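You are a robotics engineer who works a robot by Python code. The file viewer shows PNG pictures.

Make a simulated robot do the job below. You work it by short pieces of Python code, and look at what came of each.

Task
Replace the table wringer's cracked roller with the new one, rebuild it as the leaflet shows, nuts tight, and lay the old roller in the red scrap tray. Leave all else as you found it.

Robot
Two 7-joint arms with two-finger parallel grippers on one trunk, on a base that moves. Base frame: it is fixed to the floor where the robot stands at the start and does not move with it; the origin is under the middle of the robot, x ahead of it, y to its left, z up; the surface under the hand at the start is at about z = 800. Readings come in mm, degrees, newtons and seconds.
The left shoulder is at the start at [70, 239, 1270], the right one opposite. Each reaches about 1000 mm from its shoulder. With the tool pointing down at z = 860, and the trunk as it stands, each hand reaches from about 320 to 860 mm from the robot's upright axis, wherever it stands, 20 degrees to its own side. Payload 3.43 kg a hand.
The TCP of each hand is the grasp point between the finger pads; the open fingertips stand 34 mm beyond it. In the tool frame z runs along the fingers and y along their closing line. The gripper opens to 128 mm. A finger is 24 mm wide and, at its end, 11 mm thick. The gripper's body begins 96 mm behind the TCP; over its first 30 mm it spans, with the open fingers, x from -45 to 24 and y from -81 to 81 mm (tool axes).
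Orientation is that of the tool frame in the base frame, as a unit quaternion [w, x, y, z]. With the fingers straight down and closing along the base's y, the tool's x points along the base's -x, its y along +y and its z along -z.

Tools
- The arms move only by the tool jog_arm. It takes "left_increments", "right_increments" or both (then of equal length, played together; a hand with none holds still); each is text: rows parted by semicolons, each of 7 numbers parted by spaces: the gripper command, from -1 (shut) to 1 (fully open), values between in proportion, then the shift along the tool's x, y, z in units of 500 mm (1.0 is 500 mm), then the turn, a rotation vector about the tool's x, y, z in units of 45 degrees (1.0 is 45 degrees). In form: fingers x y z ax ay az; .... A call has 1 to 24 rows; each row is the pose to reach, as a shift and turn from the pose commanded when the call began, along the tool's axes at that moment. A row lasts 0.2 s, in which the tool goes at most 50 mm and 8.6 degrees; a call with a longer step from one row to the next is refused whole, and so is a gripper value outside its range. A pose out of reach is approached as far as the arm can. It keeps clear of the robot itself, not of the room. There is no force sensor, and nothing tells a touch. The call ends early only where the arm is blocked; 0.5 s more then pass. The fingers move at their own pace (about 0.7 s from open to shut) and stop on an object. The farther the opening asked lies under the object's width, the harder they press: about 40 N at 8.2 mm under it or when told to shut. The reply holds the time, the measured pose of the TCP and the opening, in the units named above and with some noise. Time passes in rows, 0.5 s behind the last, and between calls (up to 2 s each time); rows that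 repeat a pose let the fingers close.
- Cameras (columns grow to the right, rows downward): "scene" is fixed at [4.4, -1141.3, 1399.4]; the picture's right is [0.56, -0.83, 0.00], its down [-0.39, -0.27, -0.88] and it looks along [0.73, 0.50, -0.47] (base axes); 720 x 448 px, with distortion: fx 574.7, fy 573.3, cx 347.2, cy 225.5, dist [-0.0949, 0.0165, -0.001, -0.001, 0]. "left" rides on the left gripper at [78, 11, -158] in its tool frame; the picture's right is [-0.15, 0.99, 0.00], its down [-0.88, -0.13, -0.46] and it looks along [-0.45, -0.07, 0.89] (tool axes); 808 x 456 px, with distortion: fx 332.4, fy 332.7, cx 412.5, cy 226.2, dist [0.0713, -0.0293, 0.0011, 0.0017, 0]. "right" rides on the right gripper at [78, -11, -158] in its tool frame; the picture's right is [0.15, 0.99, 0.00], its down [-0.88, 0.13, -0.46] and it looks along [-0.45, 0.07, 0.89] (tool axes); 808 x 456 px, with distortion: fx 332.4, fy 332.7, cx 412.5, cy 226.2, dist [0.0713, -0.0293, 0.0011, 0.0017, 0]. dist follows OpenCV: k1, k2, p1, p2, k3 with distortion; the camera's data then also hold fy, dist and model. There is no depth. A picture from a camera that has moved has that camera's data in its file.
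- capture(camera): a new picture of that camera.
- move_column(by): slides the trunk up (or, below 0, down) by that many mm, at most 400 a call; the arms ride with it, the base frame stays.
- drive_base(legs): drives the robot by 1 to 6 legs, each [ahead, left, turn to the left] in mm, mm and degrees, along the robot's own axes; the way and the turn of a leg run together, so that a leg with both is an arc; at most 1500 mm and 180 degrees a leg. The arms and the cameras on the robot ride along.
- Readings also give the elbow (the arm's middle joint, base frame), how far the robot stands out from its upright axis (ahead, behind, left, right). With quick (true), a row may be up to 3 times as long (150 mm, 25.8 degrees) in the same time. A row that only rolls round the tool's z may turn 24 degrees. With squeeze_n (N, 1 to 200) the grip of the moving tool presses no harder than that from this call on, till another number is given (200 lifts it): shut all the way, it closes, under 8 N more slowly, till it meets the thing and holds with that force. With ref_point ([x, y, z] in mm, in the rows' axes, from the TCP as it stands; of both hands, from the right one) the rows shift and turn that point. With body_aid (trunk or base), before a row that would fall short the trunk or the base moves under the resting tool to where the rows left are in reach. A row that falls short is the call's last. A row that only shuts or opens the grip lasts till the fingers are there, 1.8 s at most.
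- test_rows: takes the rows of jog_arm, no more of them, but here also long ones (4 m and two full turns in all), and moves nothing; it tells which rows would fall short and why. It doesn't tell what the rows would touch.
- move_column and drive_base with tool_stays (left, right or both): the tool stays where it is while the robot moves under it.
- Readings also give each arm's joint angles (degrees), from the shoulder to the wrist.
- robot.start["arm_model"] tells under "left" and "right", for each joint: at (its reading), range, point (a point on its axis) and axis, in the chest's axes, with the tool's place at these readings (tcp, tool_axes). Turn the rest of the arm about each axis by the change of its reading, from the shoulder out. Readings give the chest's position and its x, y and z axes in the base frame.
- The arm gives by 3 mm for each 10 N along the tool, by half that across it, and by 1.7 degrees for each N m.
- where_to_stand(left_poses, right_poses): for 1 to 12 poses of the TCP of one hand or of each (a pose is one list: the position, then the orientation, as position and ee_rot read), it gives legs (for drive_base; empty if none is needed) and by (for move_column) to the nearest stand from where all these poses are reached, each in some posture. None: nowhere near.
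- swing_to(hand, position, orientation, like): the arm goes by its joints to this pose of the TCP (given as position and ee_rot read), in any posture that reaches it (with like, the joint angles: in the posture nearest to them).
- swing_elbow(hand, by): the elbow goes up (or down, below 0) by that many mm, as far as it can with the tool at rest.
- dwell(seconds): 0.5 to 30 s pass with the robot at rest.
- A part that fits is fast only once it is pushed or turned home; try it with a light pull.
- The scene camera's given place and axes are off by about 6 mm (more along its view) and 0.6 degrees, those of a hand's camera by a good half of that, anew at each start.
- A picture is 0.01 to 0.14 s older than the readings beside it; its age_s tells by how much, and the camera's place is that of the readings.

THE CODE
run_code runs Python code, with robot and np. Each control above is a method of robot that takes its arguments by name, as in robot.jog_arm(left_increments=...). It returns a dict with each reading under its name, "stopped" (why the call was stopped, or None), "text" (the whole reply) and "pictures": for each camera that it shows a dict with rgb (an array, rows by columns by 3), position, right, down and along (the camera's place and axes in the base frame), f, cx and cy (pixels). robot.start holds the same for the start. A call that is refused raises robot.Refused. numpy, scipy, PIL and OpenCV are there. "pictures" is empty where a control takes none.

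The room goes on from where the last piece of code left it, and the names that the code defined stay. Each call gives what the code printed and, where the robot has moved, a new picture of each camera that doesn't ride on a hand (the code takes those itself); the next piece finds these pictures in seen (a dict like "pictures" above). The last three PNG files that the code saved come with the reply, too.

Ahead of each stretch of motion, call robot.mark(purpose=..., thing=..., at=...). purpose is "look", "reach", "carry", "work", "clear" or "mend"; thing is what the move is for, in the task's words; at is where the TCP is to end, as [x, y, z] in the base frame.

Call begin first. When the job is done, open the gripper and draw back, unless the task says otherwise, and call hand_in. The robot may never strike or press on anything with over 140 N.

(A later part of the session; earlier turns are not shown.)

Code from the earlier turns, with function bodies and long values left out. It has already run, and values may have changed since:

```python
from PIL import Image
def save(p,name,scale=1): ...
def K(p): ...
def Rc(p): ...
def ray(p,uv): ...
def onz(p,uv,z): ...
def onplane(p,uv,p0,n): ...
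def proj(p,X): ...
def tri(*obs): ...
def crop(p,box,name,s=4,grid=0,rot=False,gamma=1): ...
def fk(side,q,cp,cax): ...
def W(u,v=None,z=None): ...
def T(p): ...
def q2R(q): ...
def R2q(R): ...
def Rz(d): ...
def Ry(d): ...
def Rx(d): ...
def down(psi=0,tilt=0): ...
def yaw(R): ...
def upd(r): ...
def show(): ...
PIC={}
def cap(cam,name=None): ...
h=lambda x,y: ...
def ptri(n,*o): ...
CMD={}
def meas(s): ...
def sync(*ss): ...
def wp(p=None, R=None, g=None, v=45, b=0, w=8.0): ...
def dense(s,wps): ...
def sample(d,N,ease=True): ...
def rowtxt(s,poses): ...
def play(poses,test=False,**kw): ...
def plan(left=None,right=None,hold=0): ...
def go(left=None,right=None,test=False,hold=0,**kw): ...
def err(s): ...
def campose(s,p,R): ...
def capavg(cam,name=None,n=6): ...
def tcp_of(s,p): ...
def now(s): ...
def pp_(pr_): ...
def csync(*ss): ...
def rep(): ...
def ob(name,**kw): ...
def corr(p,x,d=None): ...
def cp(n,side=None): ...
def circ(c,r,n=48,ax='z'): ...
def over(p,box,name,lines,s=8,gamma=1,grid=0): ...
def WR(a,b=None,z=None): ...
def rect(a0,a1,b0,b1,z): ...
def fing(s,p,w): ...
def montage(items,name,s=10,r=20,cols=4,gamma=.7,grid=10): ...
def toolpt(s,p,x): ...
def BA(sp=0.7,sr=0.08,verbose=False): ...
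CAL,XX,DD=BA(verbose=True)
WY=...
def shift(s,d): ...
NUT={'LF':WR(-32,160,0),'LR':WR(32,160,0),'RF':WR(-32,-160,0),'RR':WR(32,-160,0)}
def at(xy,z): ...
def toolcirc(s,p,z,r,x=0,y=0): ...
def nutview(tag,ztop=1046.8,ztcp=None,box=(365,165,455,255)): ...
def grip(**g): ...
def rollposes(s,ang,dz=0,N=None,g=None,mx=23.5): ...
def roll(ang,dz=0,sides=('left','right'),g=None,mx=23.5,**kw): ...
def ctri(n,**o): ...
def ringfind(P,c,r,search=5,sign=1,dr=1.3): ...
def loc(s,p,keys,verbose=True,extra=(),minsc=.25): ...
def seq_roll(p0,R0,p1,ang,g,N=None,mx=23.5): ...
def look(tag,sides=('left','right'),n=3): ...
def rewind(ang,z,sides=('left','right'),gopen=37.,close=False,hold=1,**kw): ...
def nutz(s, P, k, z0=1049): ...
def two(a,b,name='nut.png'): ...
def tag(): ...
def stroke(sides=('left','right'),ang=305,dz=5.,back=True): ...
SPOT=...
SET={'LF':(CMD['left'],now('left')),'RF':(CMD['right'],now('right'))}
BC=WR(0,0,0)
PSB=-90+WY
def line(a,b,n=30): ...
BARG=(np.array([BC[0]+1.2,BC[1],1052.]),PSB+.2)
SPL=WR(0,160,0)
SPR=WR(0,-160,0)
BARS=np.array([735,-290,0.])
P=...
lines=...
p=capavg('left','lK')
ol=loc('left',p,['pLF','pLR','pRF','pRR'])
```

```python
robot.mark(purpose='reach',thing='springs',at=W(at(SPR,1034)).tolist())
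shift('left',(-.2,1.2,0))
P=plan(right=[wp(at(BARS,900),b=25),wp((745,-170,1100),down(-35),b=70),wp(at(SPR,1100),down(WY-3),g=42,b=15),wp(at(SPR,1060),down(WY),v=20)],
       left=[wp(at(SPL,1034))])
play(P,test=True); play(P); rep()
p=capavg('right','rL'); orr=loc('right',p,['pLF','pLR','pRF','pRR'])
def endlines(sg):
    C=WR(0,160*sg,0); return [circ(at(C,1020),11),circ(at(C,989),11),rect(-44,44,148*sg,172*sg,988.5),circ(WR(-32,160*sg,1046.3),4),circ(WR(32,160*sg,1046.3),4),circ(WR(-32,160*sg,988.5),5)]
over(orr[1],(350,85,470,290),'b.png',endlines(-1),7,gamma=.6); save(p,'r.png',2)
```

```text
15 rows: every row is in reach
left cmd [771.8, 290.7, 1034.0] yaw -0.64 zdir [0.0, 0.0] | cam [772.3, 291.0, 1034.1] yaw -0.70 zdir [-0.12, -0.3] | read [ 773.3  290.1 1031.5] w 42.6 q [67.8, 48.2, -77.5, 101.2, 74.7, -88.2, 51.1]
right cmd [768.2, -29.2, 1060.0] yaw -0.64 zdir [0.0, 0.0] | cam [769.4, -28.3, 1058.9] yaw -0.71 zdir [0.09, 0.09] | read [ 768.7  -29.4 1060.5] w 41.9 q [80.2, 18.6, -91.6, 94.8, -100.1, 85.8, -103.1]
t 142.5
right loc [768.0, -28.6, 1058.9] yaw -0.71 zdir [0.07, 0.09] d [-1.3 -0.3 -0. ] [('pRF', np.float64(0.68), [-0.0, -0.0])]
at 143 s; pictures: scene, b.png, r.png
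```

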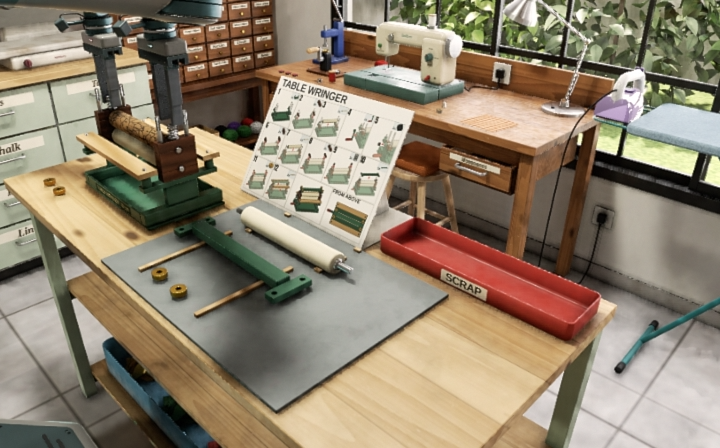

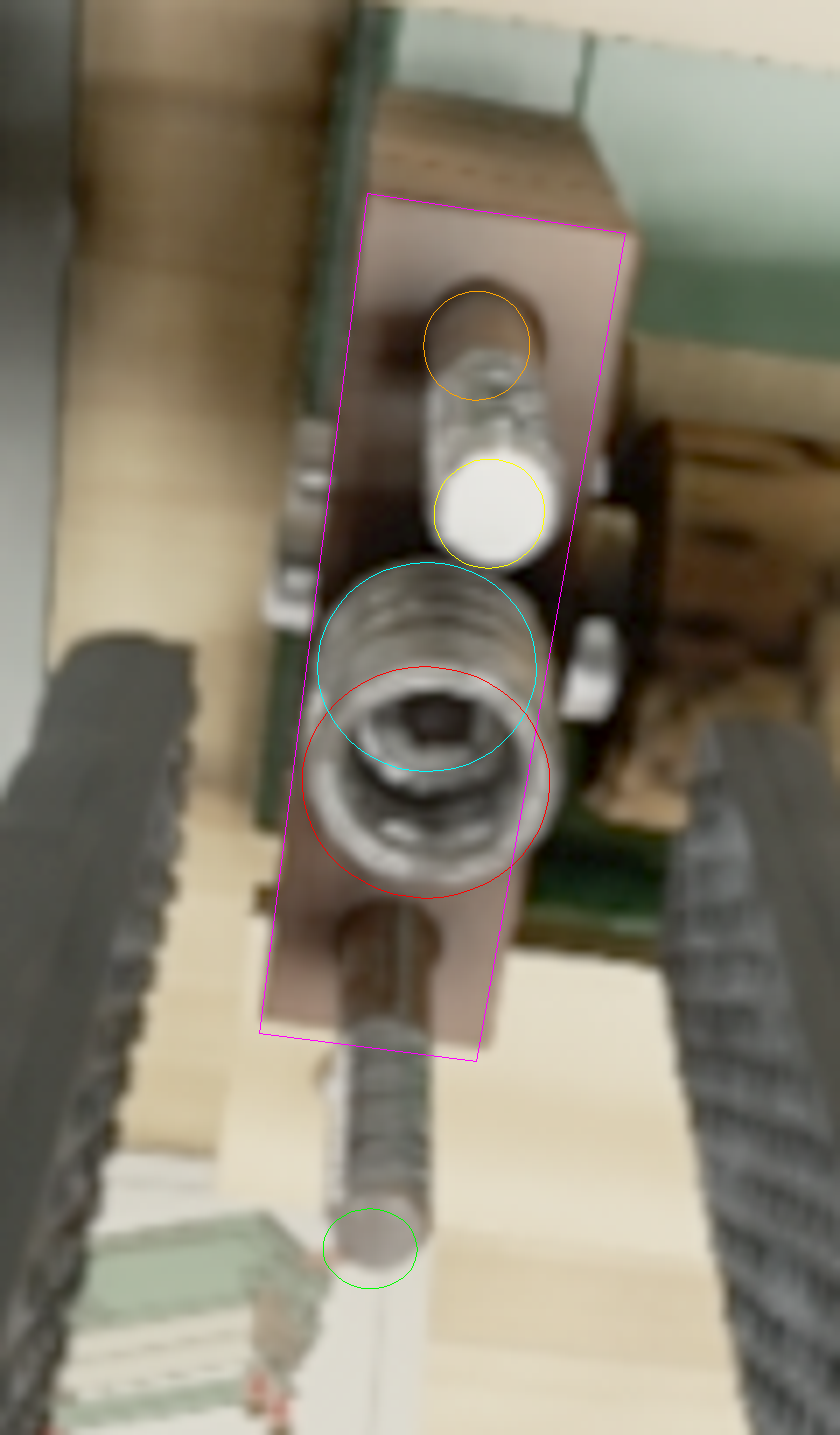

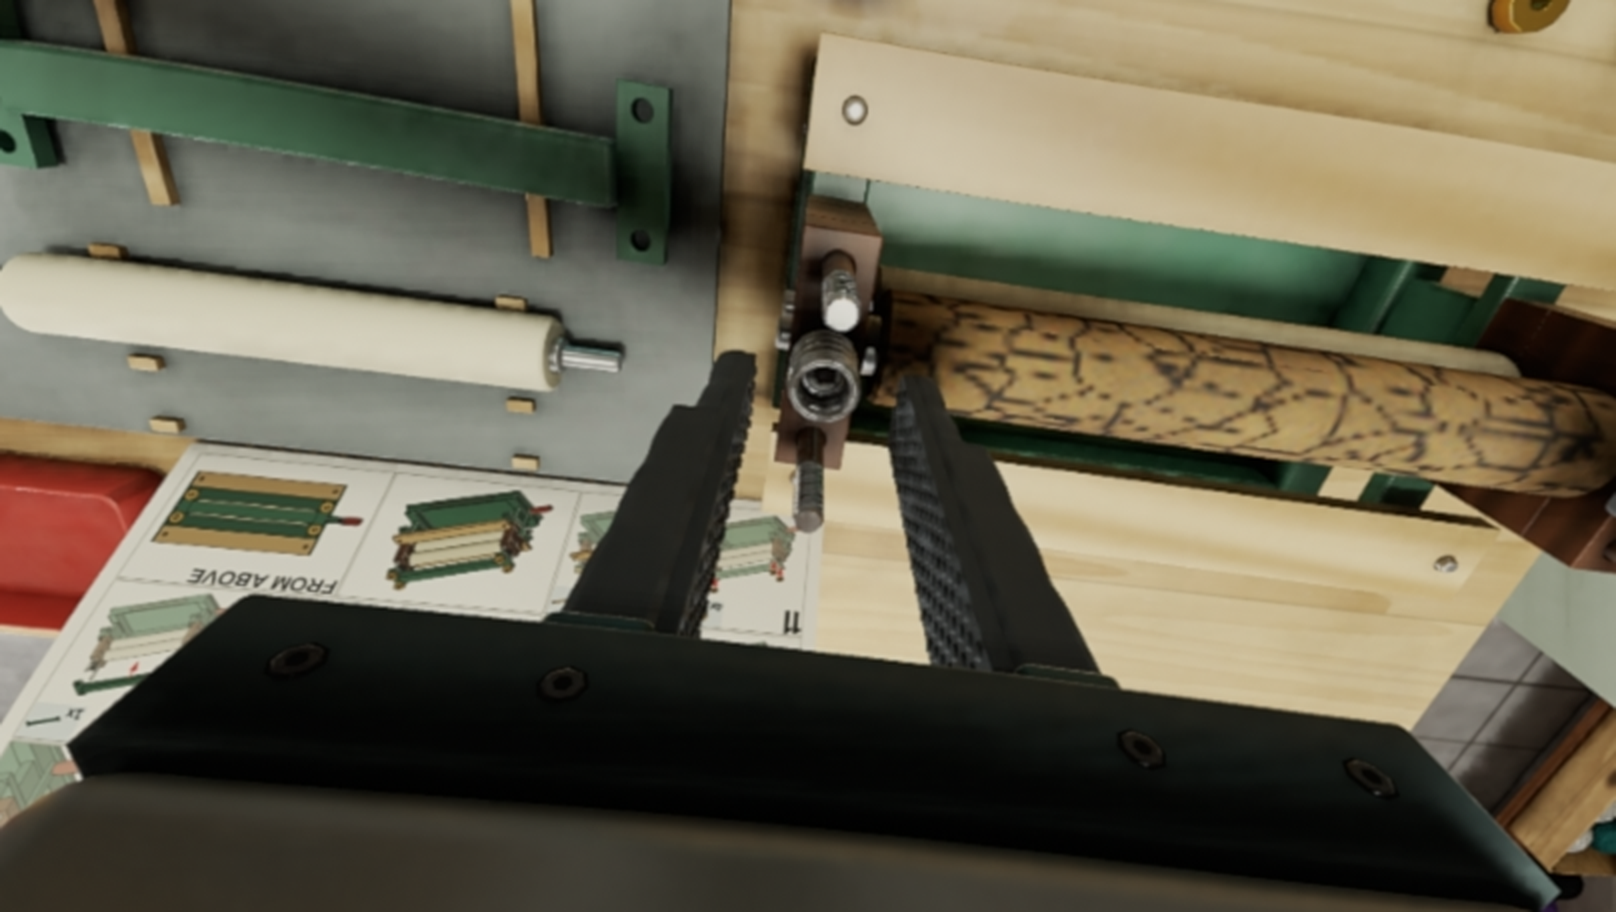

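```python
go(right=[wp(at(SPR+[.3,0,0],1034.5),v=12)],hold=1)
grip(left=0,right=0); rep()
PICK={}
def endview(tg,name='nut.png',extra=None,box=(355,85,465,290)):
    ims=[];o={}
    for s,sg in(('left',1),('right',-1)):
        p=capavg(s,s[0]+tg); o[s]=loc(s,p,['pLF','pLR','pRF','pRR'])
        ims.append(over(o[s][1],box,'/tmp/_t.jpg',endlines(sg) if extra is None else extra(sg,s,o[s]),7,gamma=.6))
    two(*ims,name=name); return o
o=endview('M','a.png'); PICK['spring']={s:(CMD[s],o[s][0]) for s in o}
robot.mark(purpose='carry',thing='springs',at=W(600,225,845).tolist())
go(left=[wp(at(SPL,1060),v=7)],right=[wp(at(SPR+[.3,0,0],1060),v=7)]); rep()
o=endview('N','b.png'); crop(cap('scene'),(70,60,240,170),'c.png',8)
```

```text
left cmd [771.8, 290.7, 1034.0] yaw -0.64 zdir [0.0, 0.0] | cam [772.7, 290.1, 1034.3] yaw -0.63 zdir [0.15, -0.31] | read [ 773.9  289.9 1033.3] w 22.1 q [67.8, 48.2, -77.5, 101.3, 74.6, -88.3, 51.3]
right cmd [768.5, -29.2, 1034.5] yaw -0.64 zdir [0.0, 0.0] | cam [768.7, -29.3, 1034.6] yaw -0.69 zdir [-0.08, 0.06] | read [ 767.5  -29.7 1032.9] w 22.1 q [78.2, 18.4, -92.7, 93.6, -101.9, 84.1, -103.6]
t 144.7
left loc [772.1, 291.3, 1034.3] yaw -0.02 zdir [0.14, -0.31] d [-0.7  0.4  0.1] [('pLF', np.float64(0.76), [-0.5, 0.0]), ('pLR', np.float64(0.26), [2.4, -0.1])]
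right loc [768.0, -29.4, 1034.6] yaw -0.69 zdir [-0.08, 0.06] d [-0.7 -0.1 -0. ] [('pRF', np.float64(0.69), [-0.0, -0.0])]
left cmd [771.8, 290.7, 1060.0] yaw -0.64 zdir [0.0, 0.0] | cam [771.1, 290.7, 1059.0] yaw -0.70 zdir [0.07, -0.36] | read [ 771.8  291.6 1058.1] w 22.1 q [69.6, 48.7, -76.4, 102.6, 76.5, -90.7, 51.7]
right cmd [768.5, -29.2, 1060.0] yaw -0.64 zdir [0.0, 0.0] | cam [768.9, -29.4, 1058.6] yaw -0.65 zdir [0.03, 0.01] | read [ 767.5  -30.2 1059.4] w 22.1 q [80.1, 18.6, -91.6, 94.8, -100.0, 85.9, -103.1]
t 146.2
left loc [771.3, 291.2, 1053.9] yaw -0.16 zdir [0.05, -0.37] d [ 0.1 -0.2 -5.1] [('pLF', np.float64(0.76), [-0.6, 0.1]), ('pLR', np.float64(0.31), [4.7, -0.2])]
right loc [767.4, -30.1, 1066.8] yaw -0.92 zdir [0.02, 0.01] d [-1.6 -0.3  8.2] [('pRF', np.float64(0.7), [0.6, -0.1]), ('pRR', np.float64(0.34), [-4.8, 0.1])]
at 146 s; pictures: scene, a.png, b.png, c.png
```

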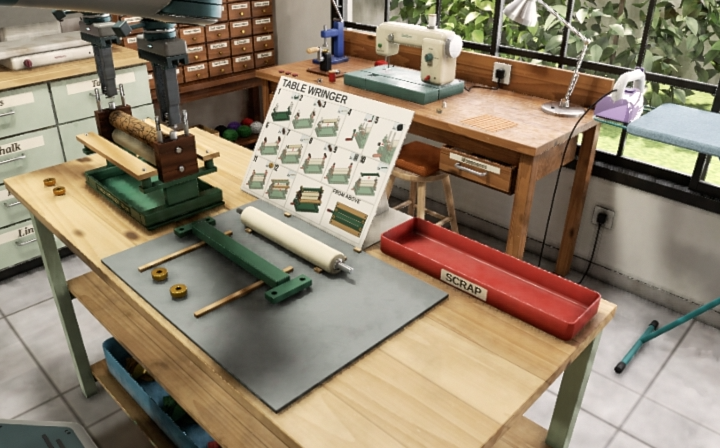

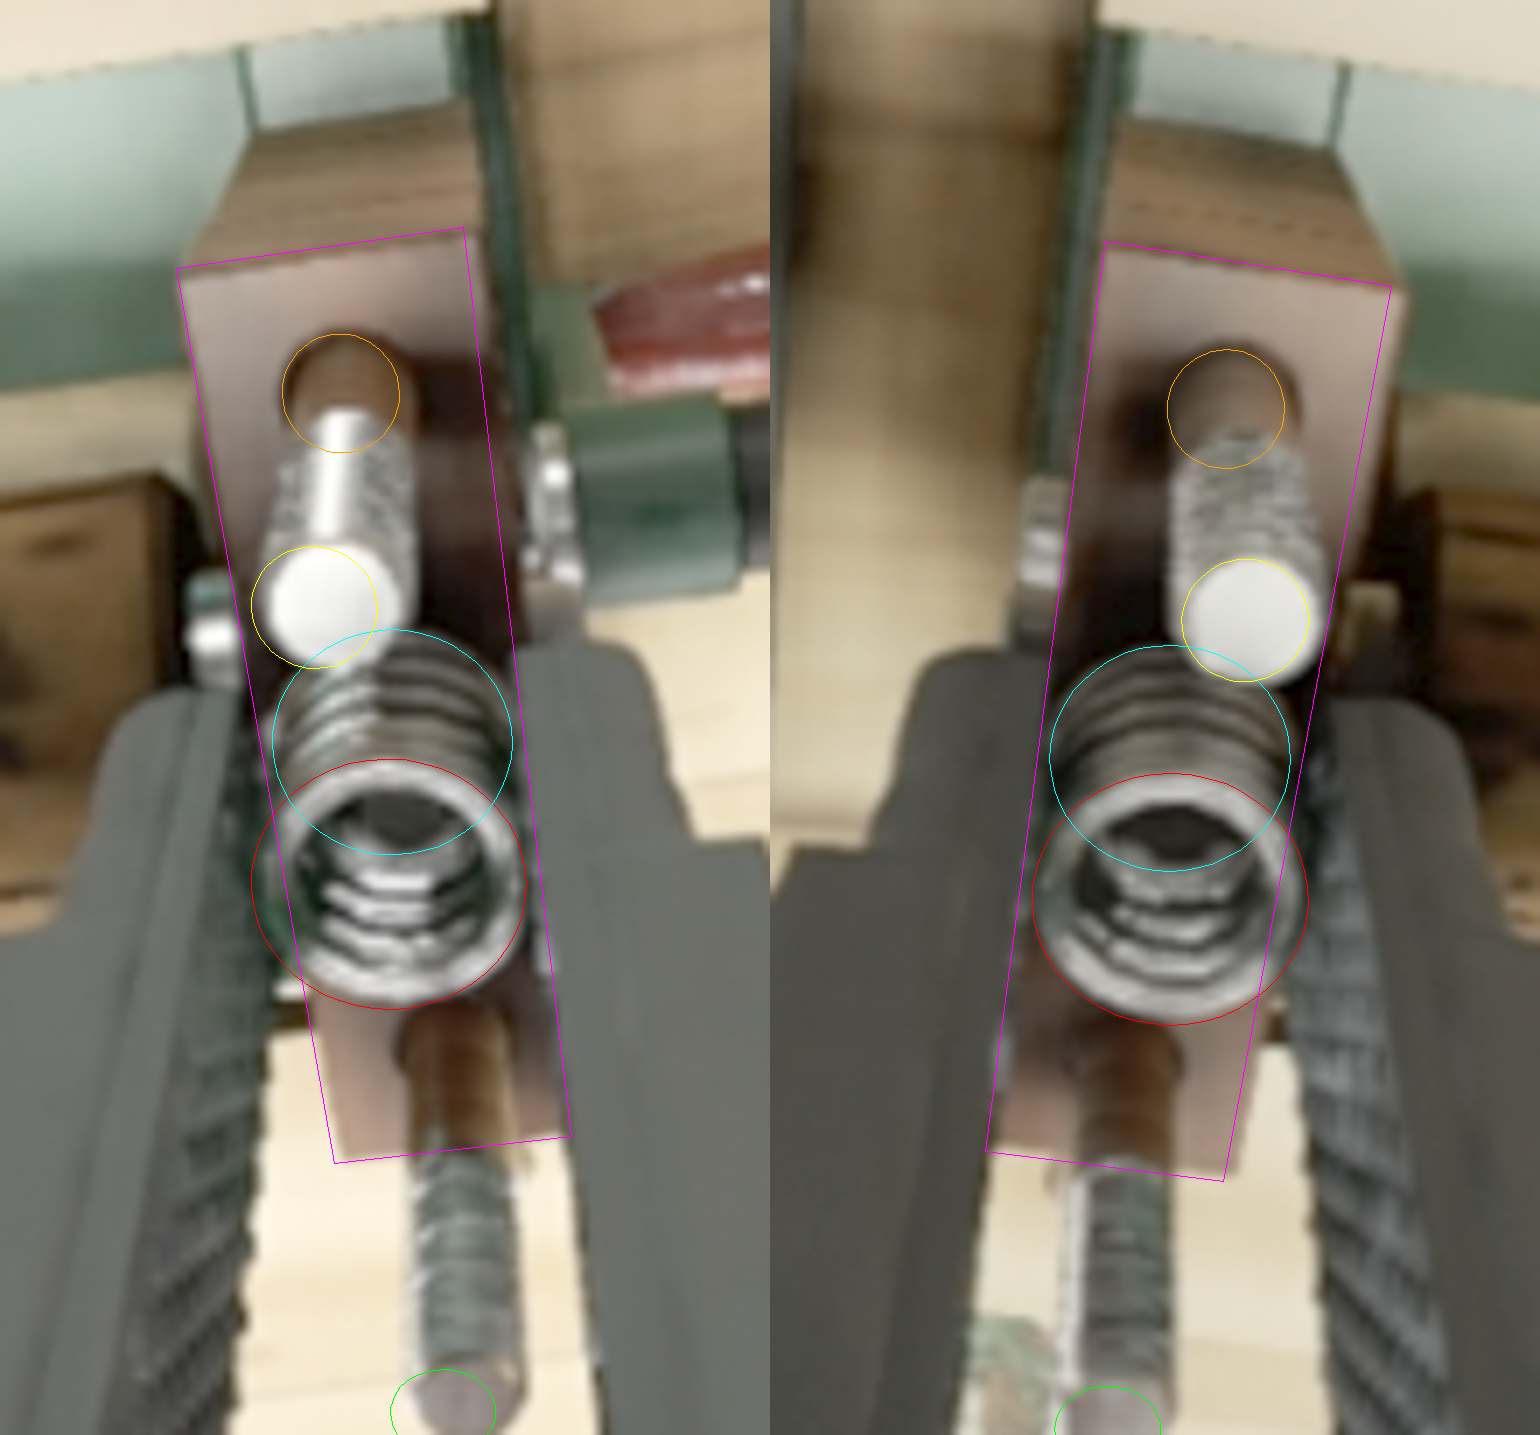

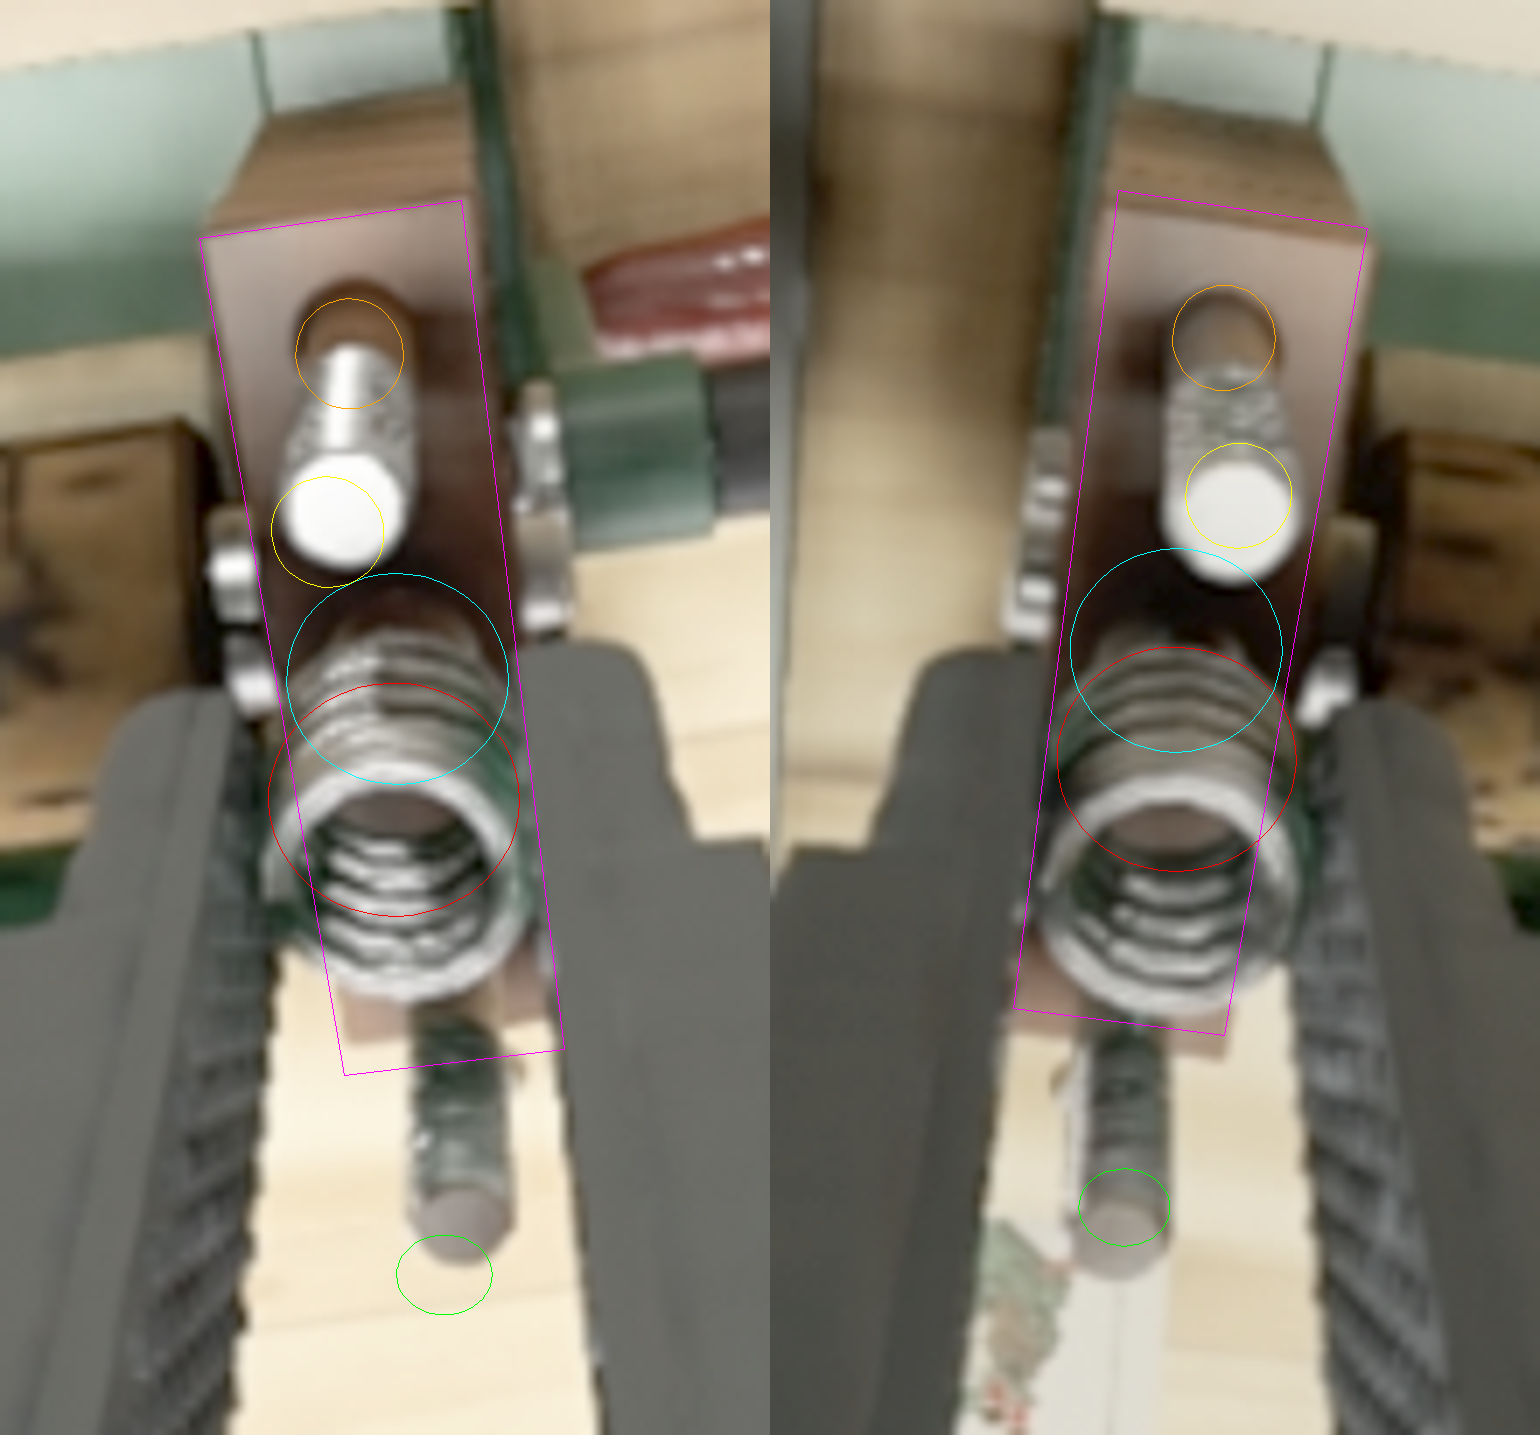

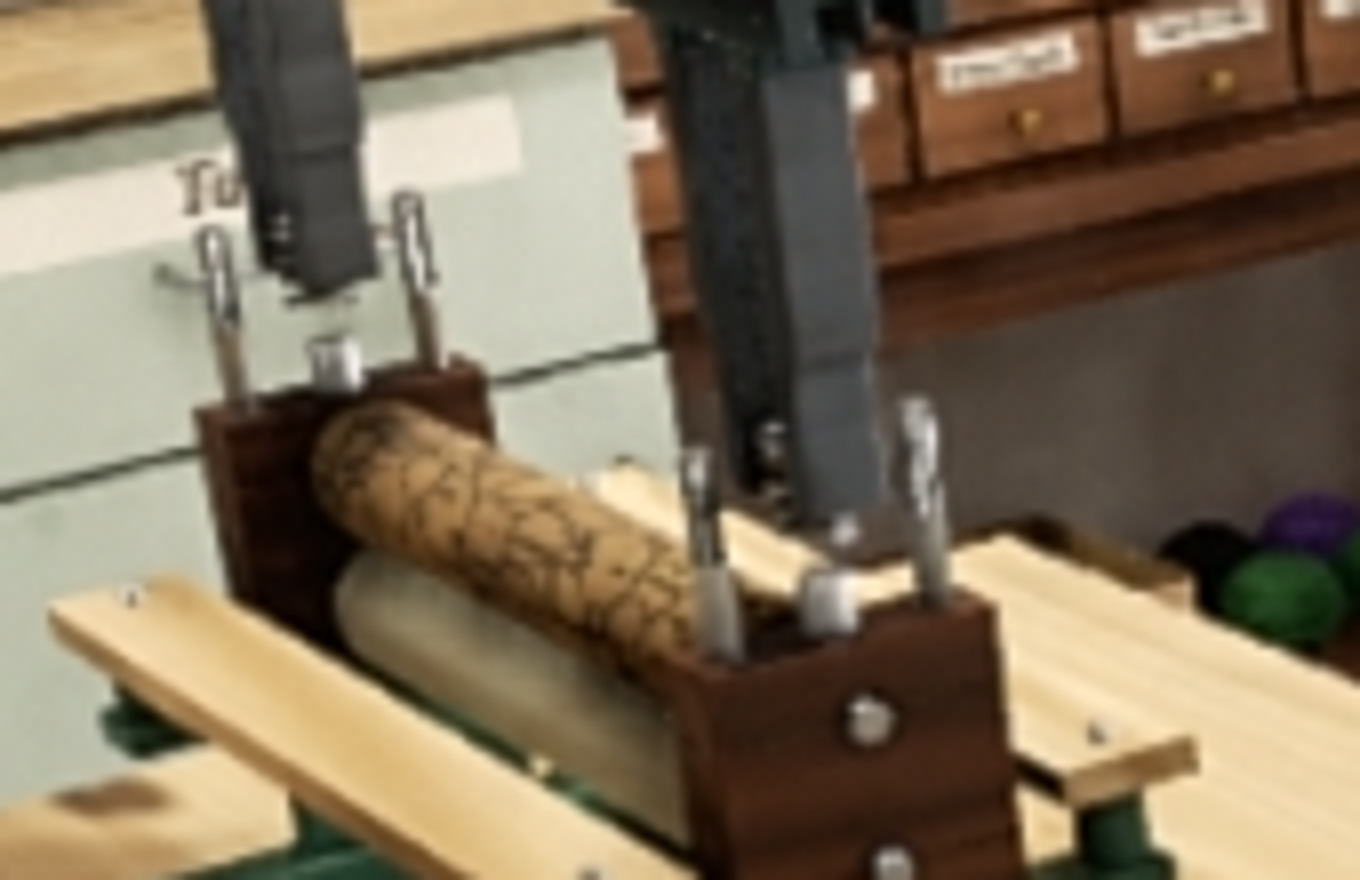

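```python
SPOT['SL']=np.array([600,225,800.]); SPOT['SR']=np.array([655,-278,807.5])
P=plan(left=[wp(at(SPL,1108),b=12,v=30),wp((615,235,1105),b=70),wp(at(SPOT['SL'],900),b=20),wp(at(SPOT['SL'],857),v=25)],
       right=[wp(at(SPR,1108),b=12,v=30),wp((665,-250,1090),b=80),wp(at(SPOT['SR'],905),b=20),wp(at(SPOT['SR'],865),v=25)])
play(P,test=True); play(P); rep()
dl=857-T(.5*(now('left')[0]+meas('left')[0]))[2]; dr=865-T(.5*(now('right')[0]+meas('right')[0]))[2]; print(dl,dr)
go(left=[wp(at(SPOT['SL'],845.6-.8+min(dl,2)),v=5)],right=[wp(at(SPOT['SR'],853.1-.8+min(dr,2)),v=5)],hold=1); rep()
robot.mark(purpose='clear',thing='springs',at=W(at(SPOT['SL'],900)).tolist())
grip(left=38,right=38); rep()
SET.update({'SL':(CMD['left'],now('left')),'SR':(CMD['right'],now('right'))})
def toolview(tg,fn,name='nut.png',box=(365,165,455,255),s_=10):
    ims=[]
    for s in('left','right'):
        p=capavg(s,s[0]+tg,3); ims.append(over(corr(p,CAL[s[0]]),box,'/tmp/_t.jpg',fn(s,p),s_,gamma=.6))
    two(*ims,name=name)
toolview('O',lambda s,p:[toolcirc(s,p,14.3,11),toolcirc(s,p,45.6,11)])
```

```text
14 rows: every row is in reach
left cmd [600.0, 225.0, 857.0] yaw -0.64 zdir [0.0, 0.0] | cam [601.2, 226.3, 857.7] yaw -0.68 zdir [-0.0, -0.21] | read [601.1 224.4 856. ] w 22.1 q [48.0, 47.2, -88.3, 116.1, 50.7, -77.0, 72.7]
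right cmd [655.0, -278.0, 865.0] yaw -0.64 zdir [0.0, 0.0] | cam [657.5, -280.7, 863.3] yaw -0.80 zdir [-0.02, 0.1] | read [ 656.2 -279.9  863. ] w 22.1 q [61.1, 49.4, -99.7, 107.9, -119.9, 67.0, -113.3]
t 150.2
0.1303464146681108 1.8529819446653164
left cmd [600.0, 225.0, 844.9] yaw -0.64 zdir [0.0, 0.0] | cam [599.5, 224.4, 845.8] yaw -0.74 zdir [0.01, -0.42] | read [601.1 225.4 843.9] w 22.1 q [47.1, 46.7, -88.5, 114.7, 49.9, -76.0, 72.2]
right cmd [655.0, -278.0, 854.2] yaw -0.64 zdir [0.0, 0.0] | cam [656.6, -277.7, 853.4] yaw -0.79 zdir [-0.02, 0.06] | read [ 655.7 -278.9  854.1] w 22.1 q [60.2, 48.8, -99.8, 106.8, -120.6, 66.2, -113.3]
t 151.3
left cmd [600.0, 225.0, 844.9] yaw -0.64 zdir [0.0, 0.0] | cam [600.3, 227.3, 845.3] yaw -0.77 zdir [-0.02, -0.26] | read [601.4 225.3 843.2] w 38.2 q [47.0, 46.7, -88.6, 114.5, 49.8, -75.8, 72.1]
right cmd [655.0, -278.0, 854.2] yaw -0.64 zdir [0.0, 0.0] | cam [656.0, -278.0, 852.2] yaw -0.81 zdir [0.0, 0.0] | read [ 655.  -278.   852.7] w 38.2 q [60.1, 48.7, -99.9, 106.8, -120.7, 66.1, -113.3]
t 152.0
at 152 s; pictures: scene, nut.png
```

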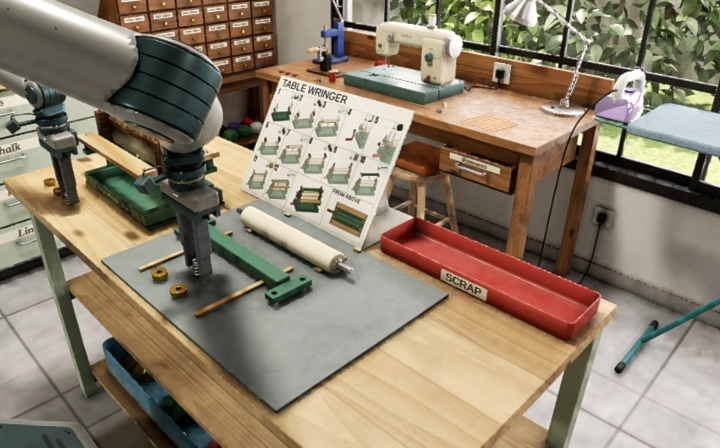

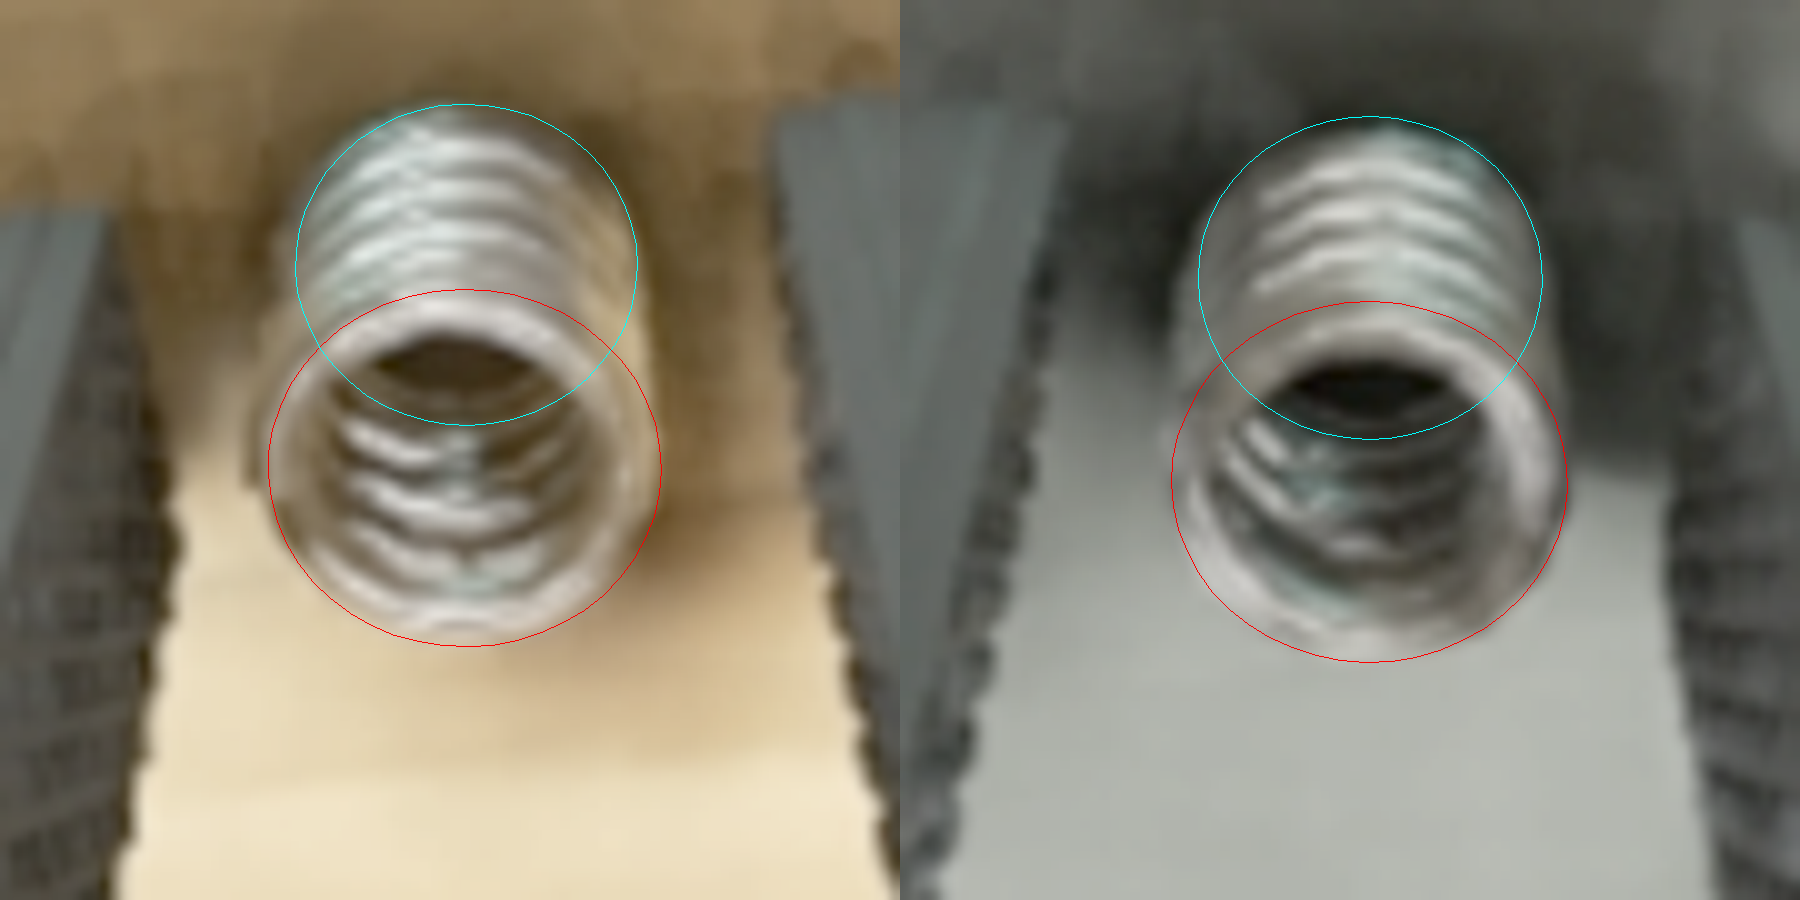

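```python
def blocklines(sg,zs=(988.5,968,922,902)):
    Ls=[rect(-44,44,148*sg,172*sg,z) for z in zs]
    return Ls+[WR(circ((0,175*sg,968),6,ax='y')),WR(circ((0,143*sg,968),23,ax='y'))]
P1=loc('right',PIC['r9'],['RR','pRF','pRR'],False)[1]
i1=over(P1,(300,115,440,200),'/tmp/_t.jpg',blocklines(-1),10,gamma=.5); i1.save('a.png')
i2=over(cp('r1'),(480,165,560,275),'/tmp/_t.jpg',blocklines(-1),10,gamma=.5)
i3=over(cp('r1'),(690,195,790,275),'/tmp/_t.jpg',blocklines(1),10,gamma=.5); two(i2,i3,'b.png')
P2=corr(PIC['lI'],CAL['l'],np.r_[W(.9,-1.1,0),0,0,0])
over(P2,(0,130,130,290),'c.png',blocklines(-1),8,gamma=.5)
```

```text
at 152 s; pictures: a.png, b.png, c.png
```

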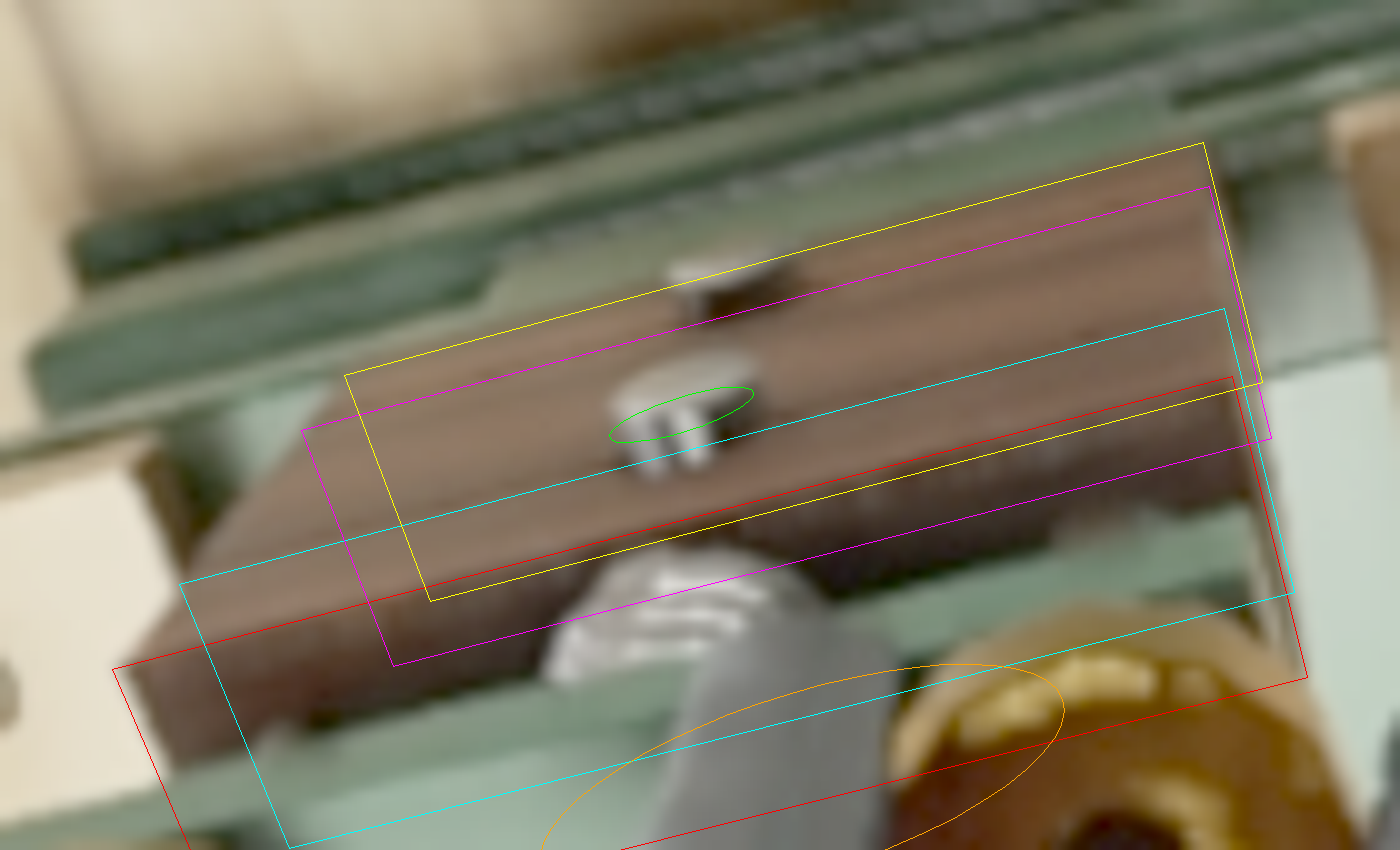

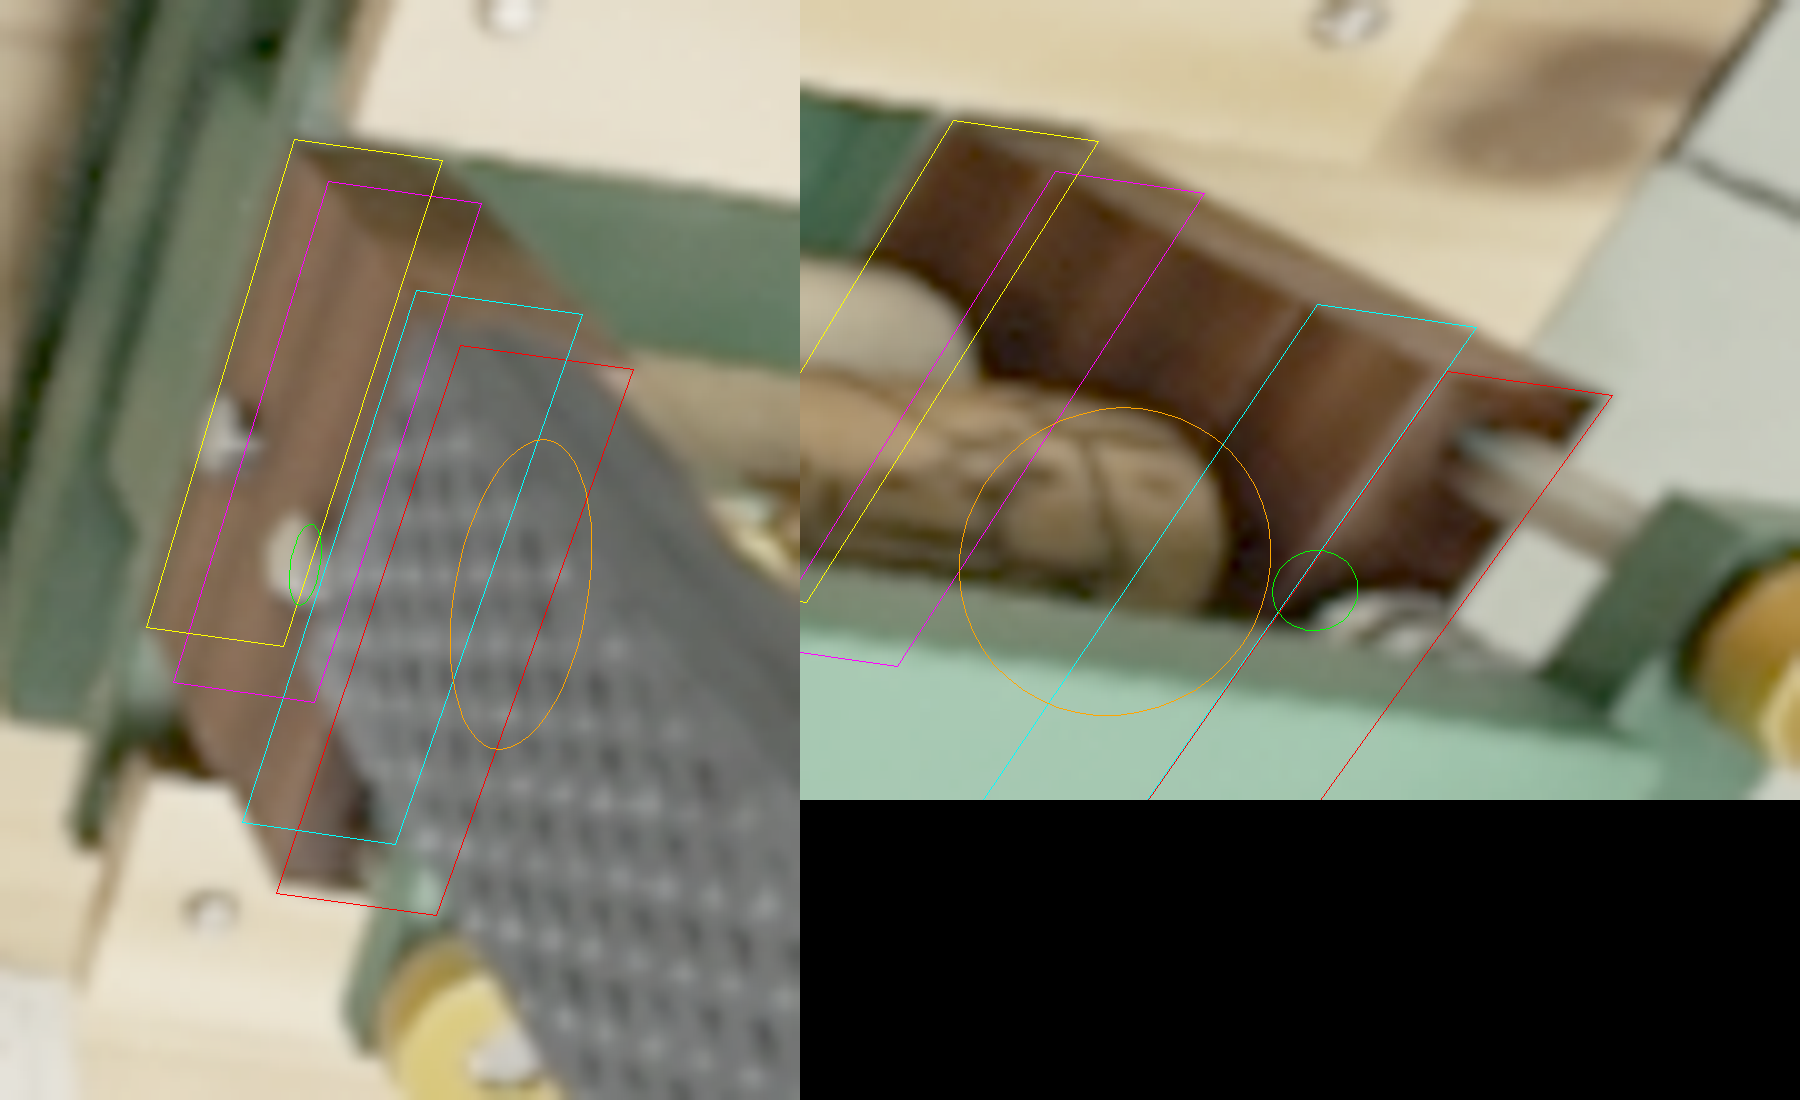

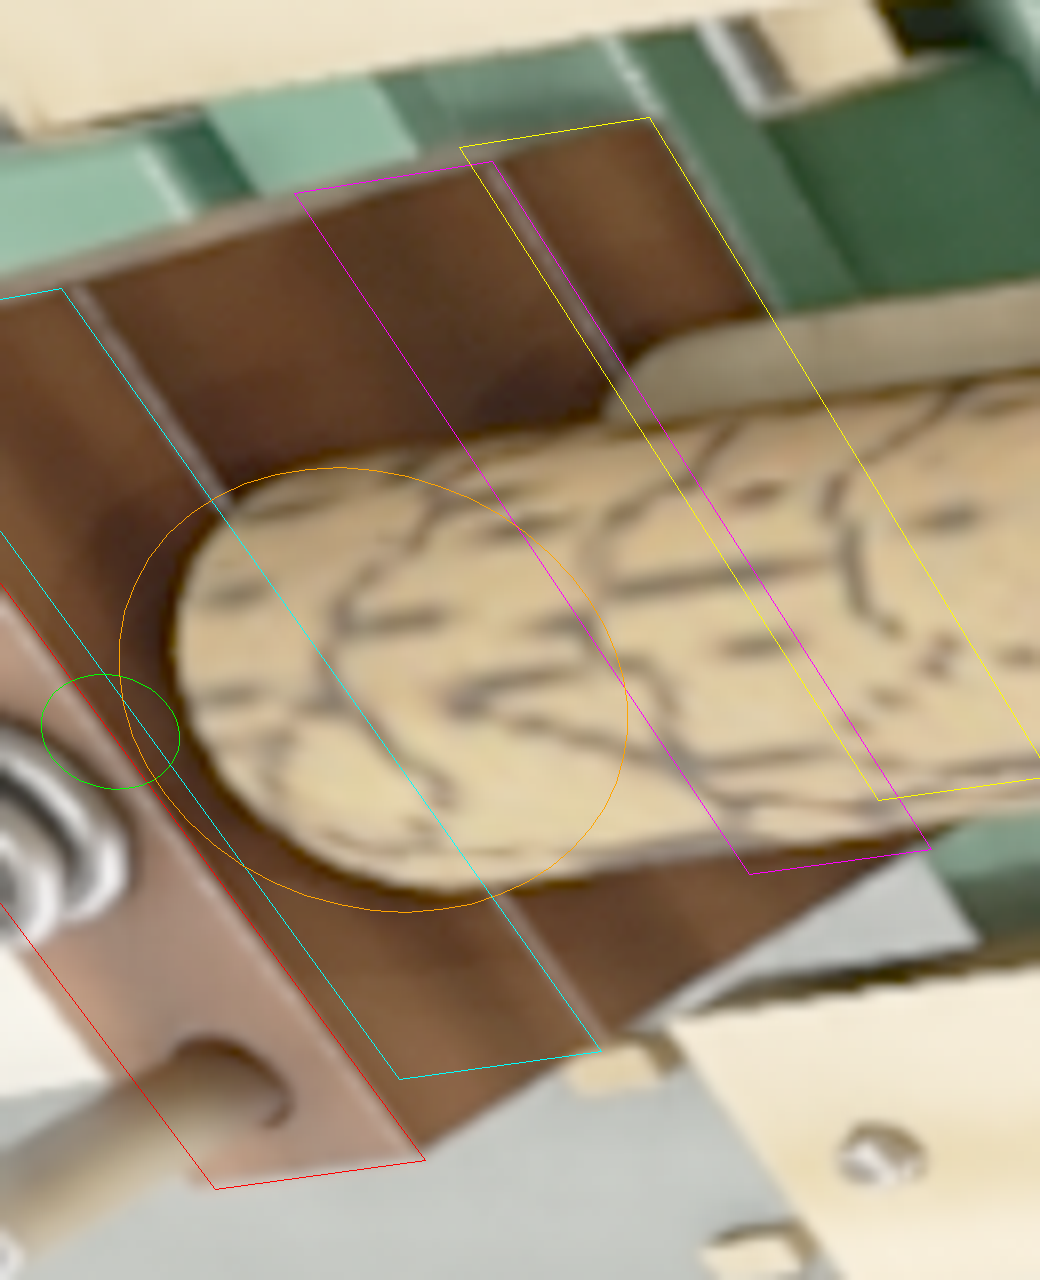

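```python
robot.mark(purpose='reach',thing='upper bearing blocks',at=W(at(SPL,1004)).tolist())
PSB=-90+WY
P=plan(left=[wp(at(SPOT['SL'],895),b=15),wp((630,240,1110),down(-45),g=75,b=70),wp(at(SPL,1112),down(PSB),g=104,b=20),wp(at(SPL,1035),v=28)],
       right=[wp(at(SPOT['SR'],903),b=15),wp((690,-200,1110),down(-45),g=75,b=70),wp(at(SPR,1112),down(PSB),g=104,b=20),wp(at(SPR,1035),v=28)],hold=1)
play(P,test=True); play(P); rep()
def blk(sg,s=None,o=None): return [rect(-44,44,148*sg,172*sg,988.5),circ(WR(0,160*sg,1001),7),circ(WR(-32,160*sg,1046.3),4),circ(WR(32,160*sg,1046.3),4),rect(-44,44,148*sg,172*sg,967)]
def endview(tg,name='nut.png',extra=blk,box=(290,130,530,290),s_=6.5,sides=('left','right'),keys=('pLF','pLR','pRF','pRR')):
    ims=[];o={}
    for s in sides:
        sg=1 if s=='left' else -1
        p=capavg(s,s[0]+tg); o[s]=loc(s,p,keys,minsc=.42)
        ims.append(over(o[s][1],box,'/tmp/_t.jpg',extra(sg,s,o[s]),s_,gamma=.6))
    M=Image.new('RGB',(ims[0].width,ims[0].height*len(ims)))
    for i,im in enumerate(ims): M.paste(im,(0,i*im.height))
    M.save(name); return o
o=endview('P',s_=6)
```

```text
17 rows: every row is in reach
left cmd [771.8, 290.7, 1035.0] yaw -90.64 zdir [0.0, 0.0] | cam [771.5, 291.1, 1035.9] yaw -90.93 zdir [-0.1, -0.13] | read [ 773.   291.2 1032.5] w 104.2 q [74.0, 48.9, -86.0, 101.4, 77.8, -84.0, -37.8]
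right cmd [768.2, -29.2, 1035.0] yaw -90.64 zdir [0.0, 0.0] | cam [766.8, -29.1, 1035.7] yaw -90.47 zdir [0.31, 0.42] | read [ 767.3  -28.9 1035.4] w 104.2 q [74.4, 18.6, -86.7, 94.2, -105.2, 88.8, -14.7]
t 156.5
left loc [772.4, 291.2, 1034.7] yaw -90.99 zdir [-0.06, -0.12] d [ 0.9  0.  -1.2] [('pLF', np.float64(0.66), [0.0, -0.2]), ('pLR', np.float64(0.58), [0.0, 0.2])]
right loc [766.7, -29.2, 1036.5] yaw -90.49 zdir [0.31, 0.41] d [-0.1 -0.1  0.8] [('pRF', np.float64(0.61), [-0.0, -0.0]), ('pRR', np.float64(0.47), [0.0, 0.1])]
at 157 s; pictures: scene, nut.png
```

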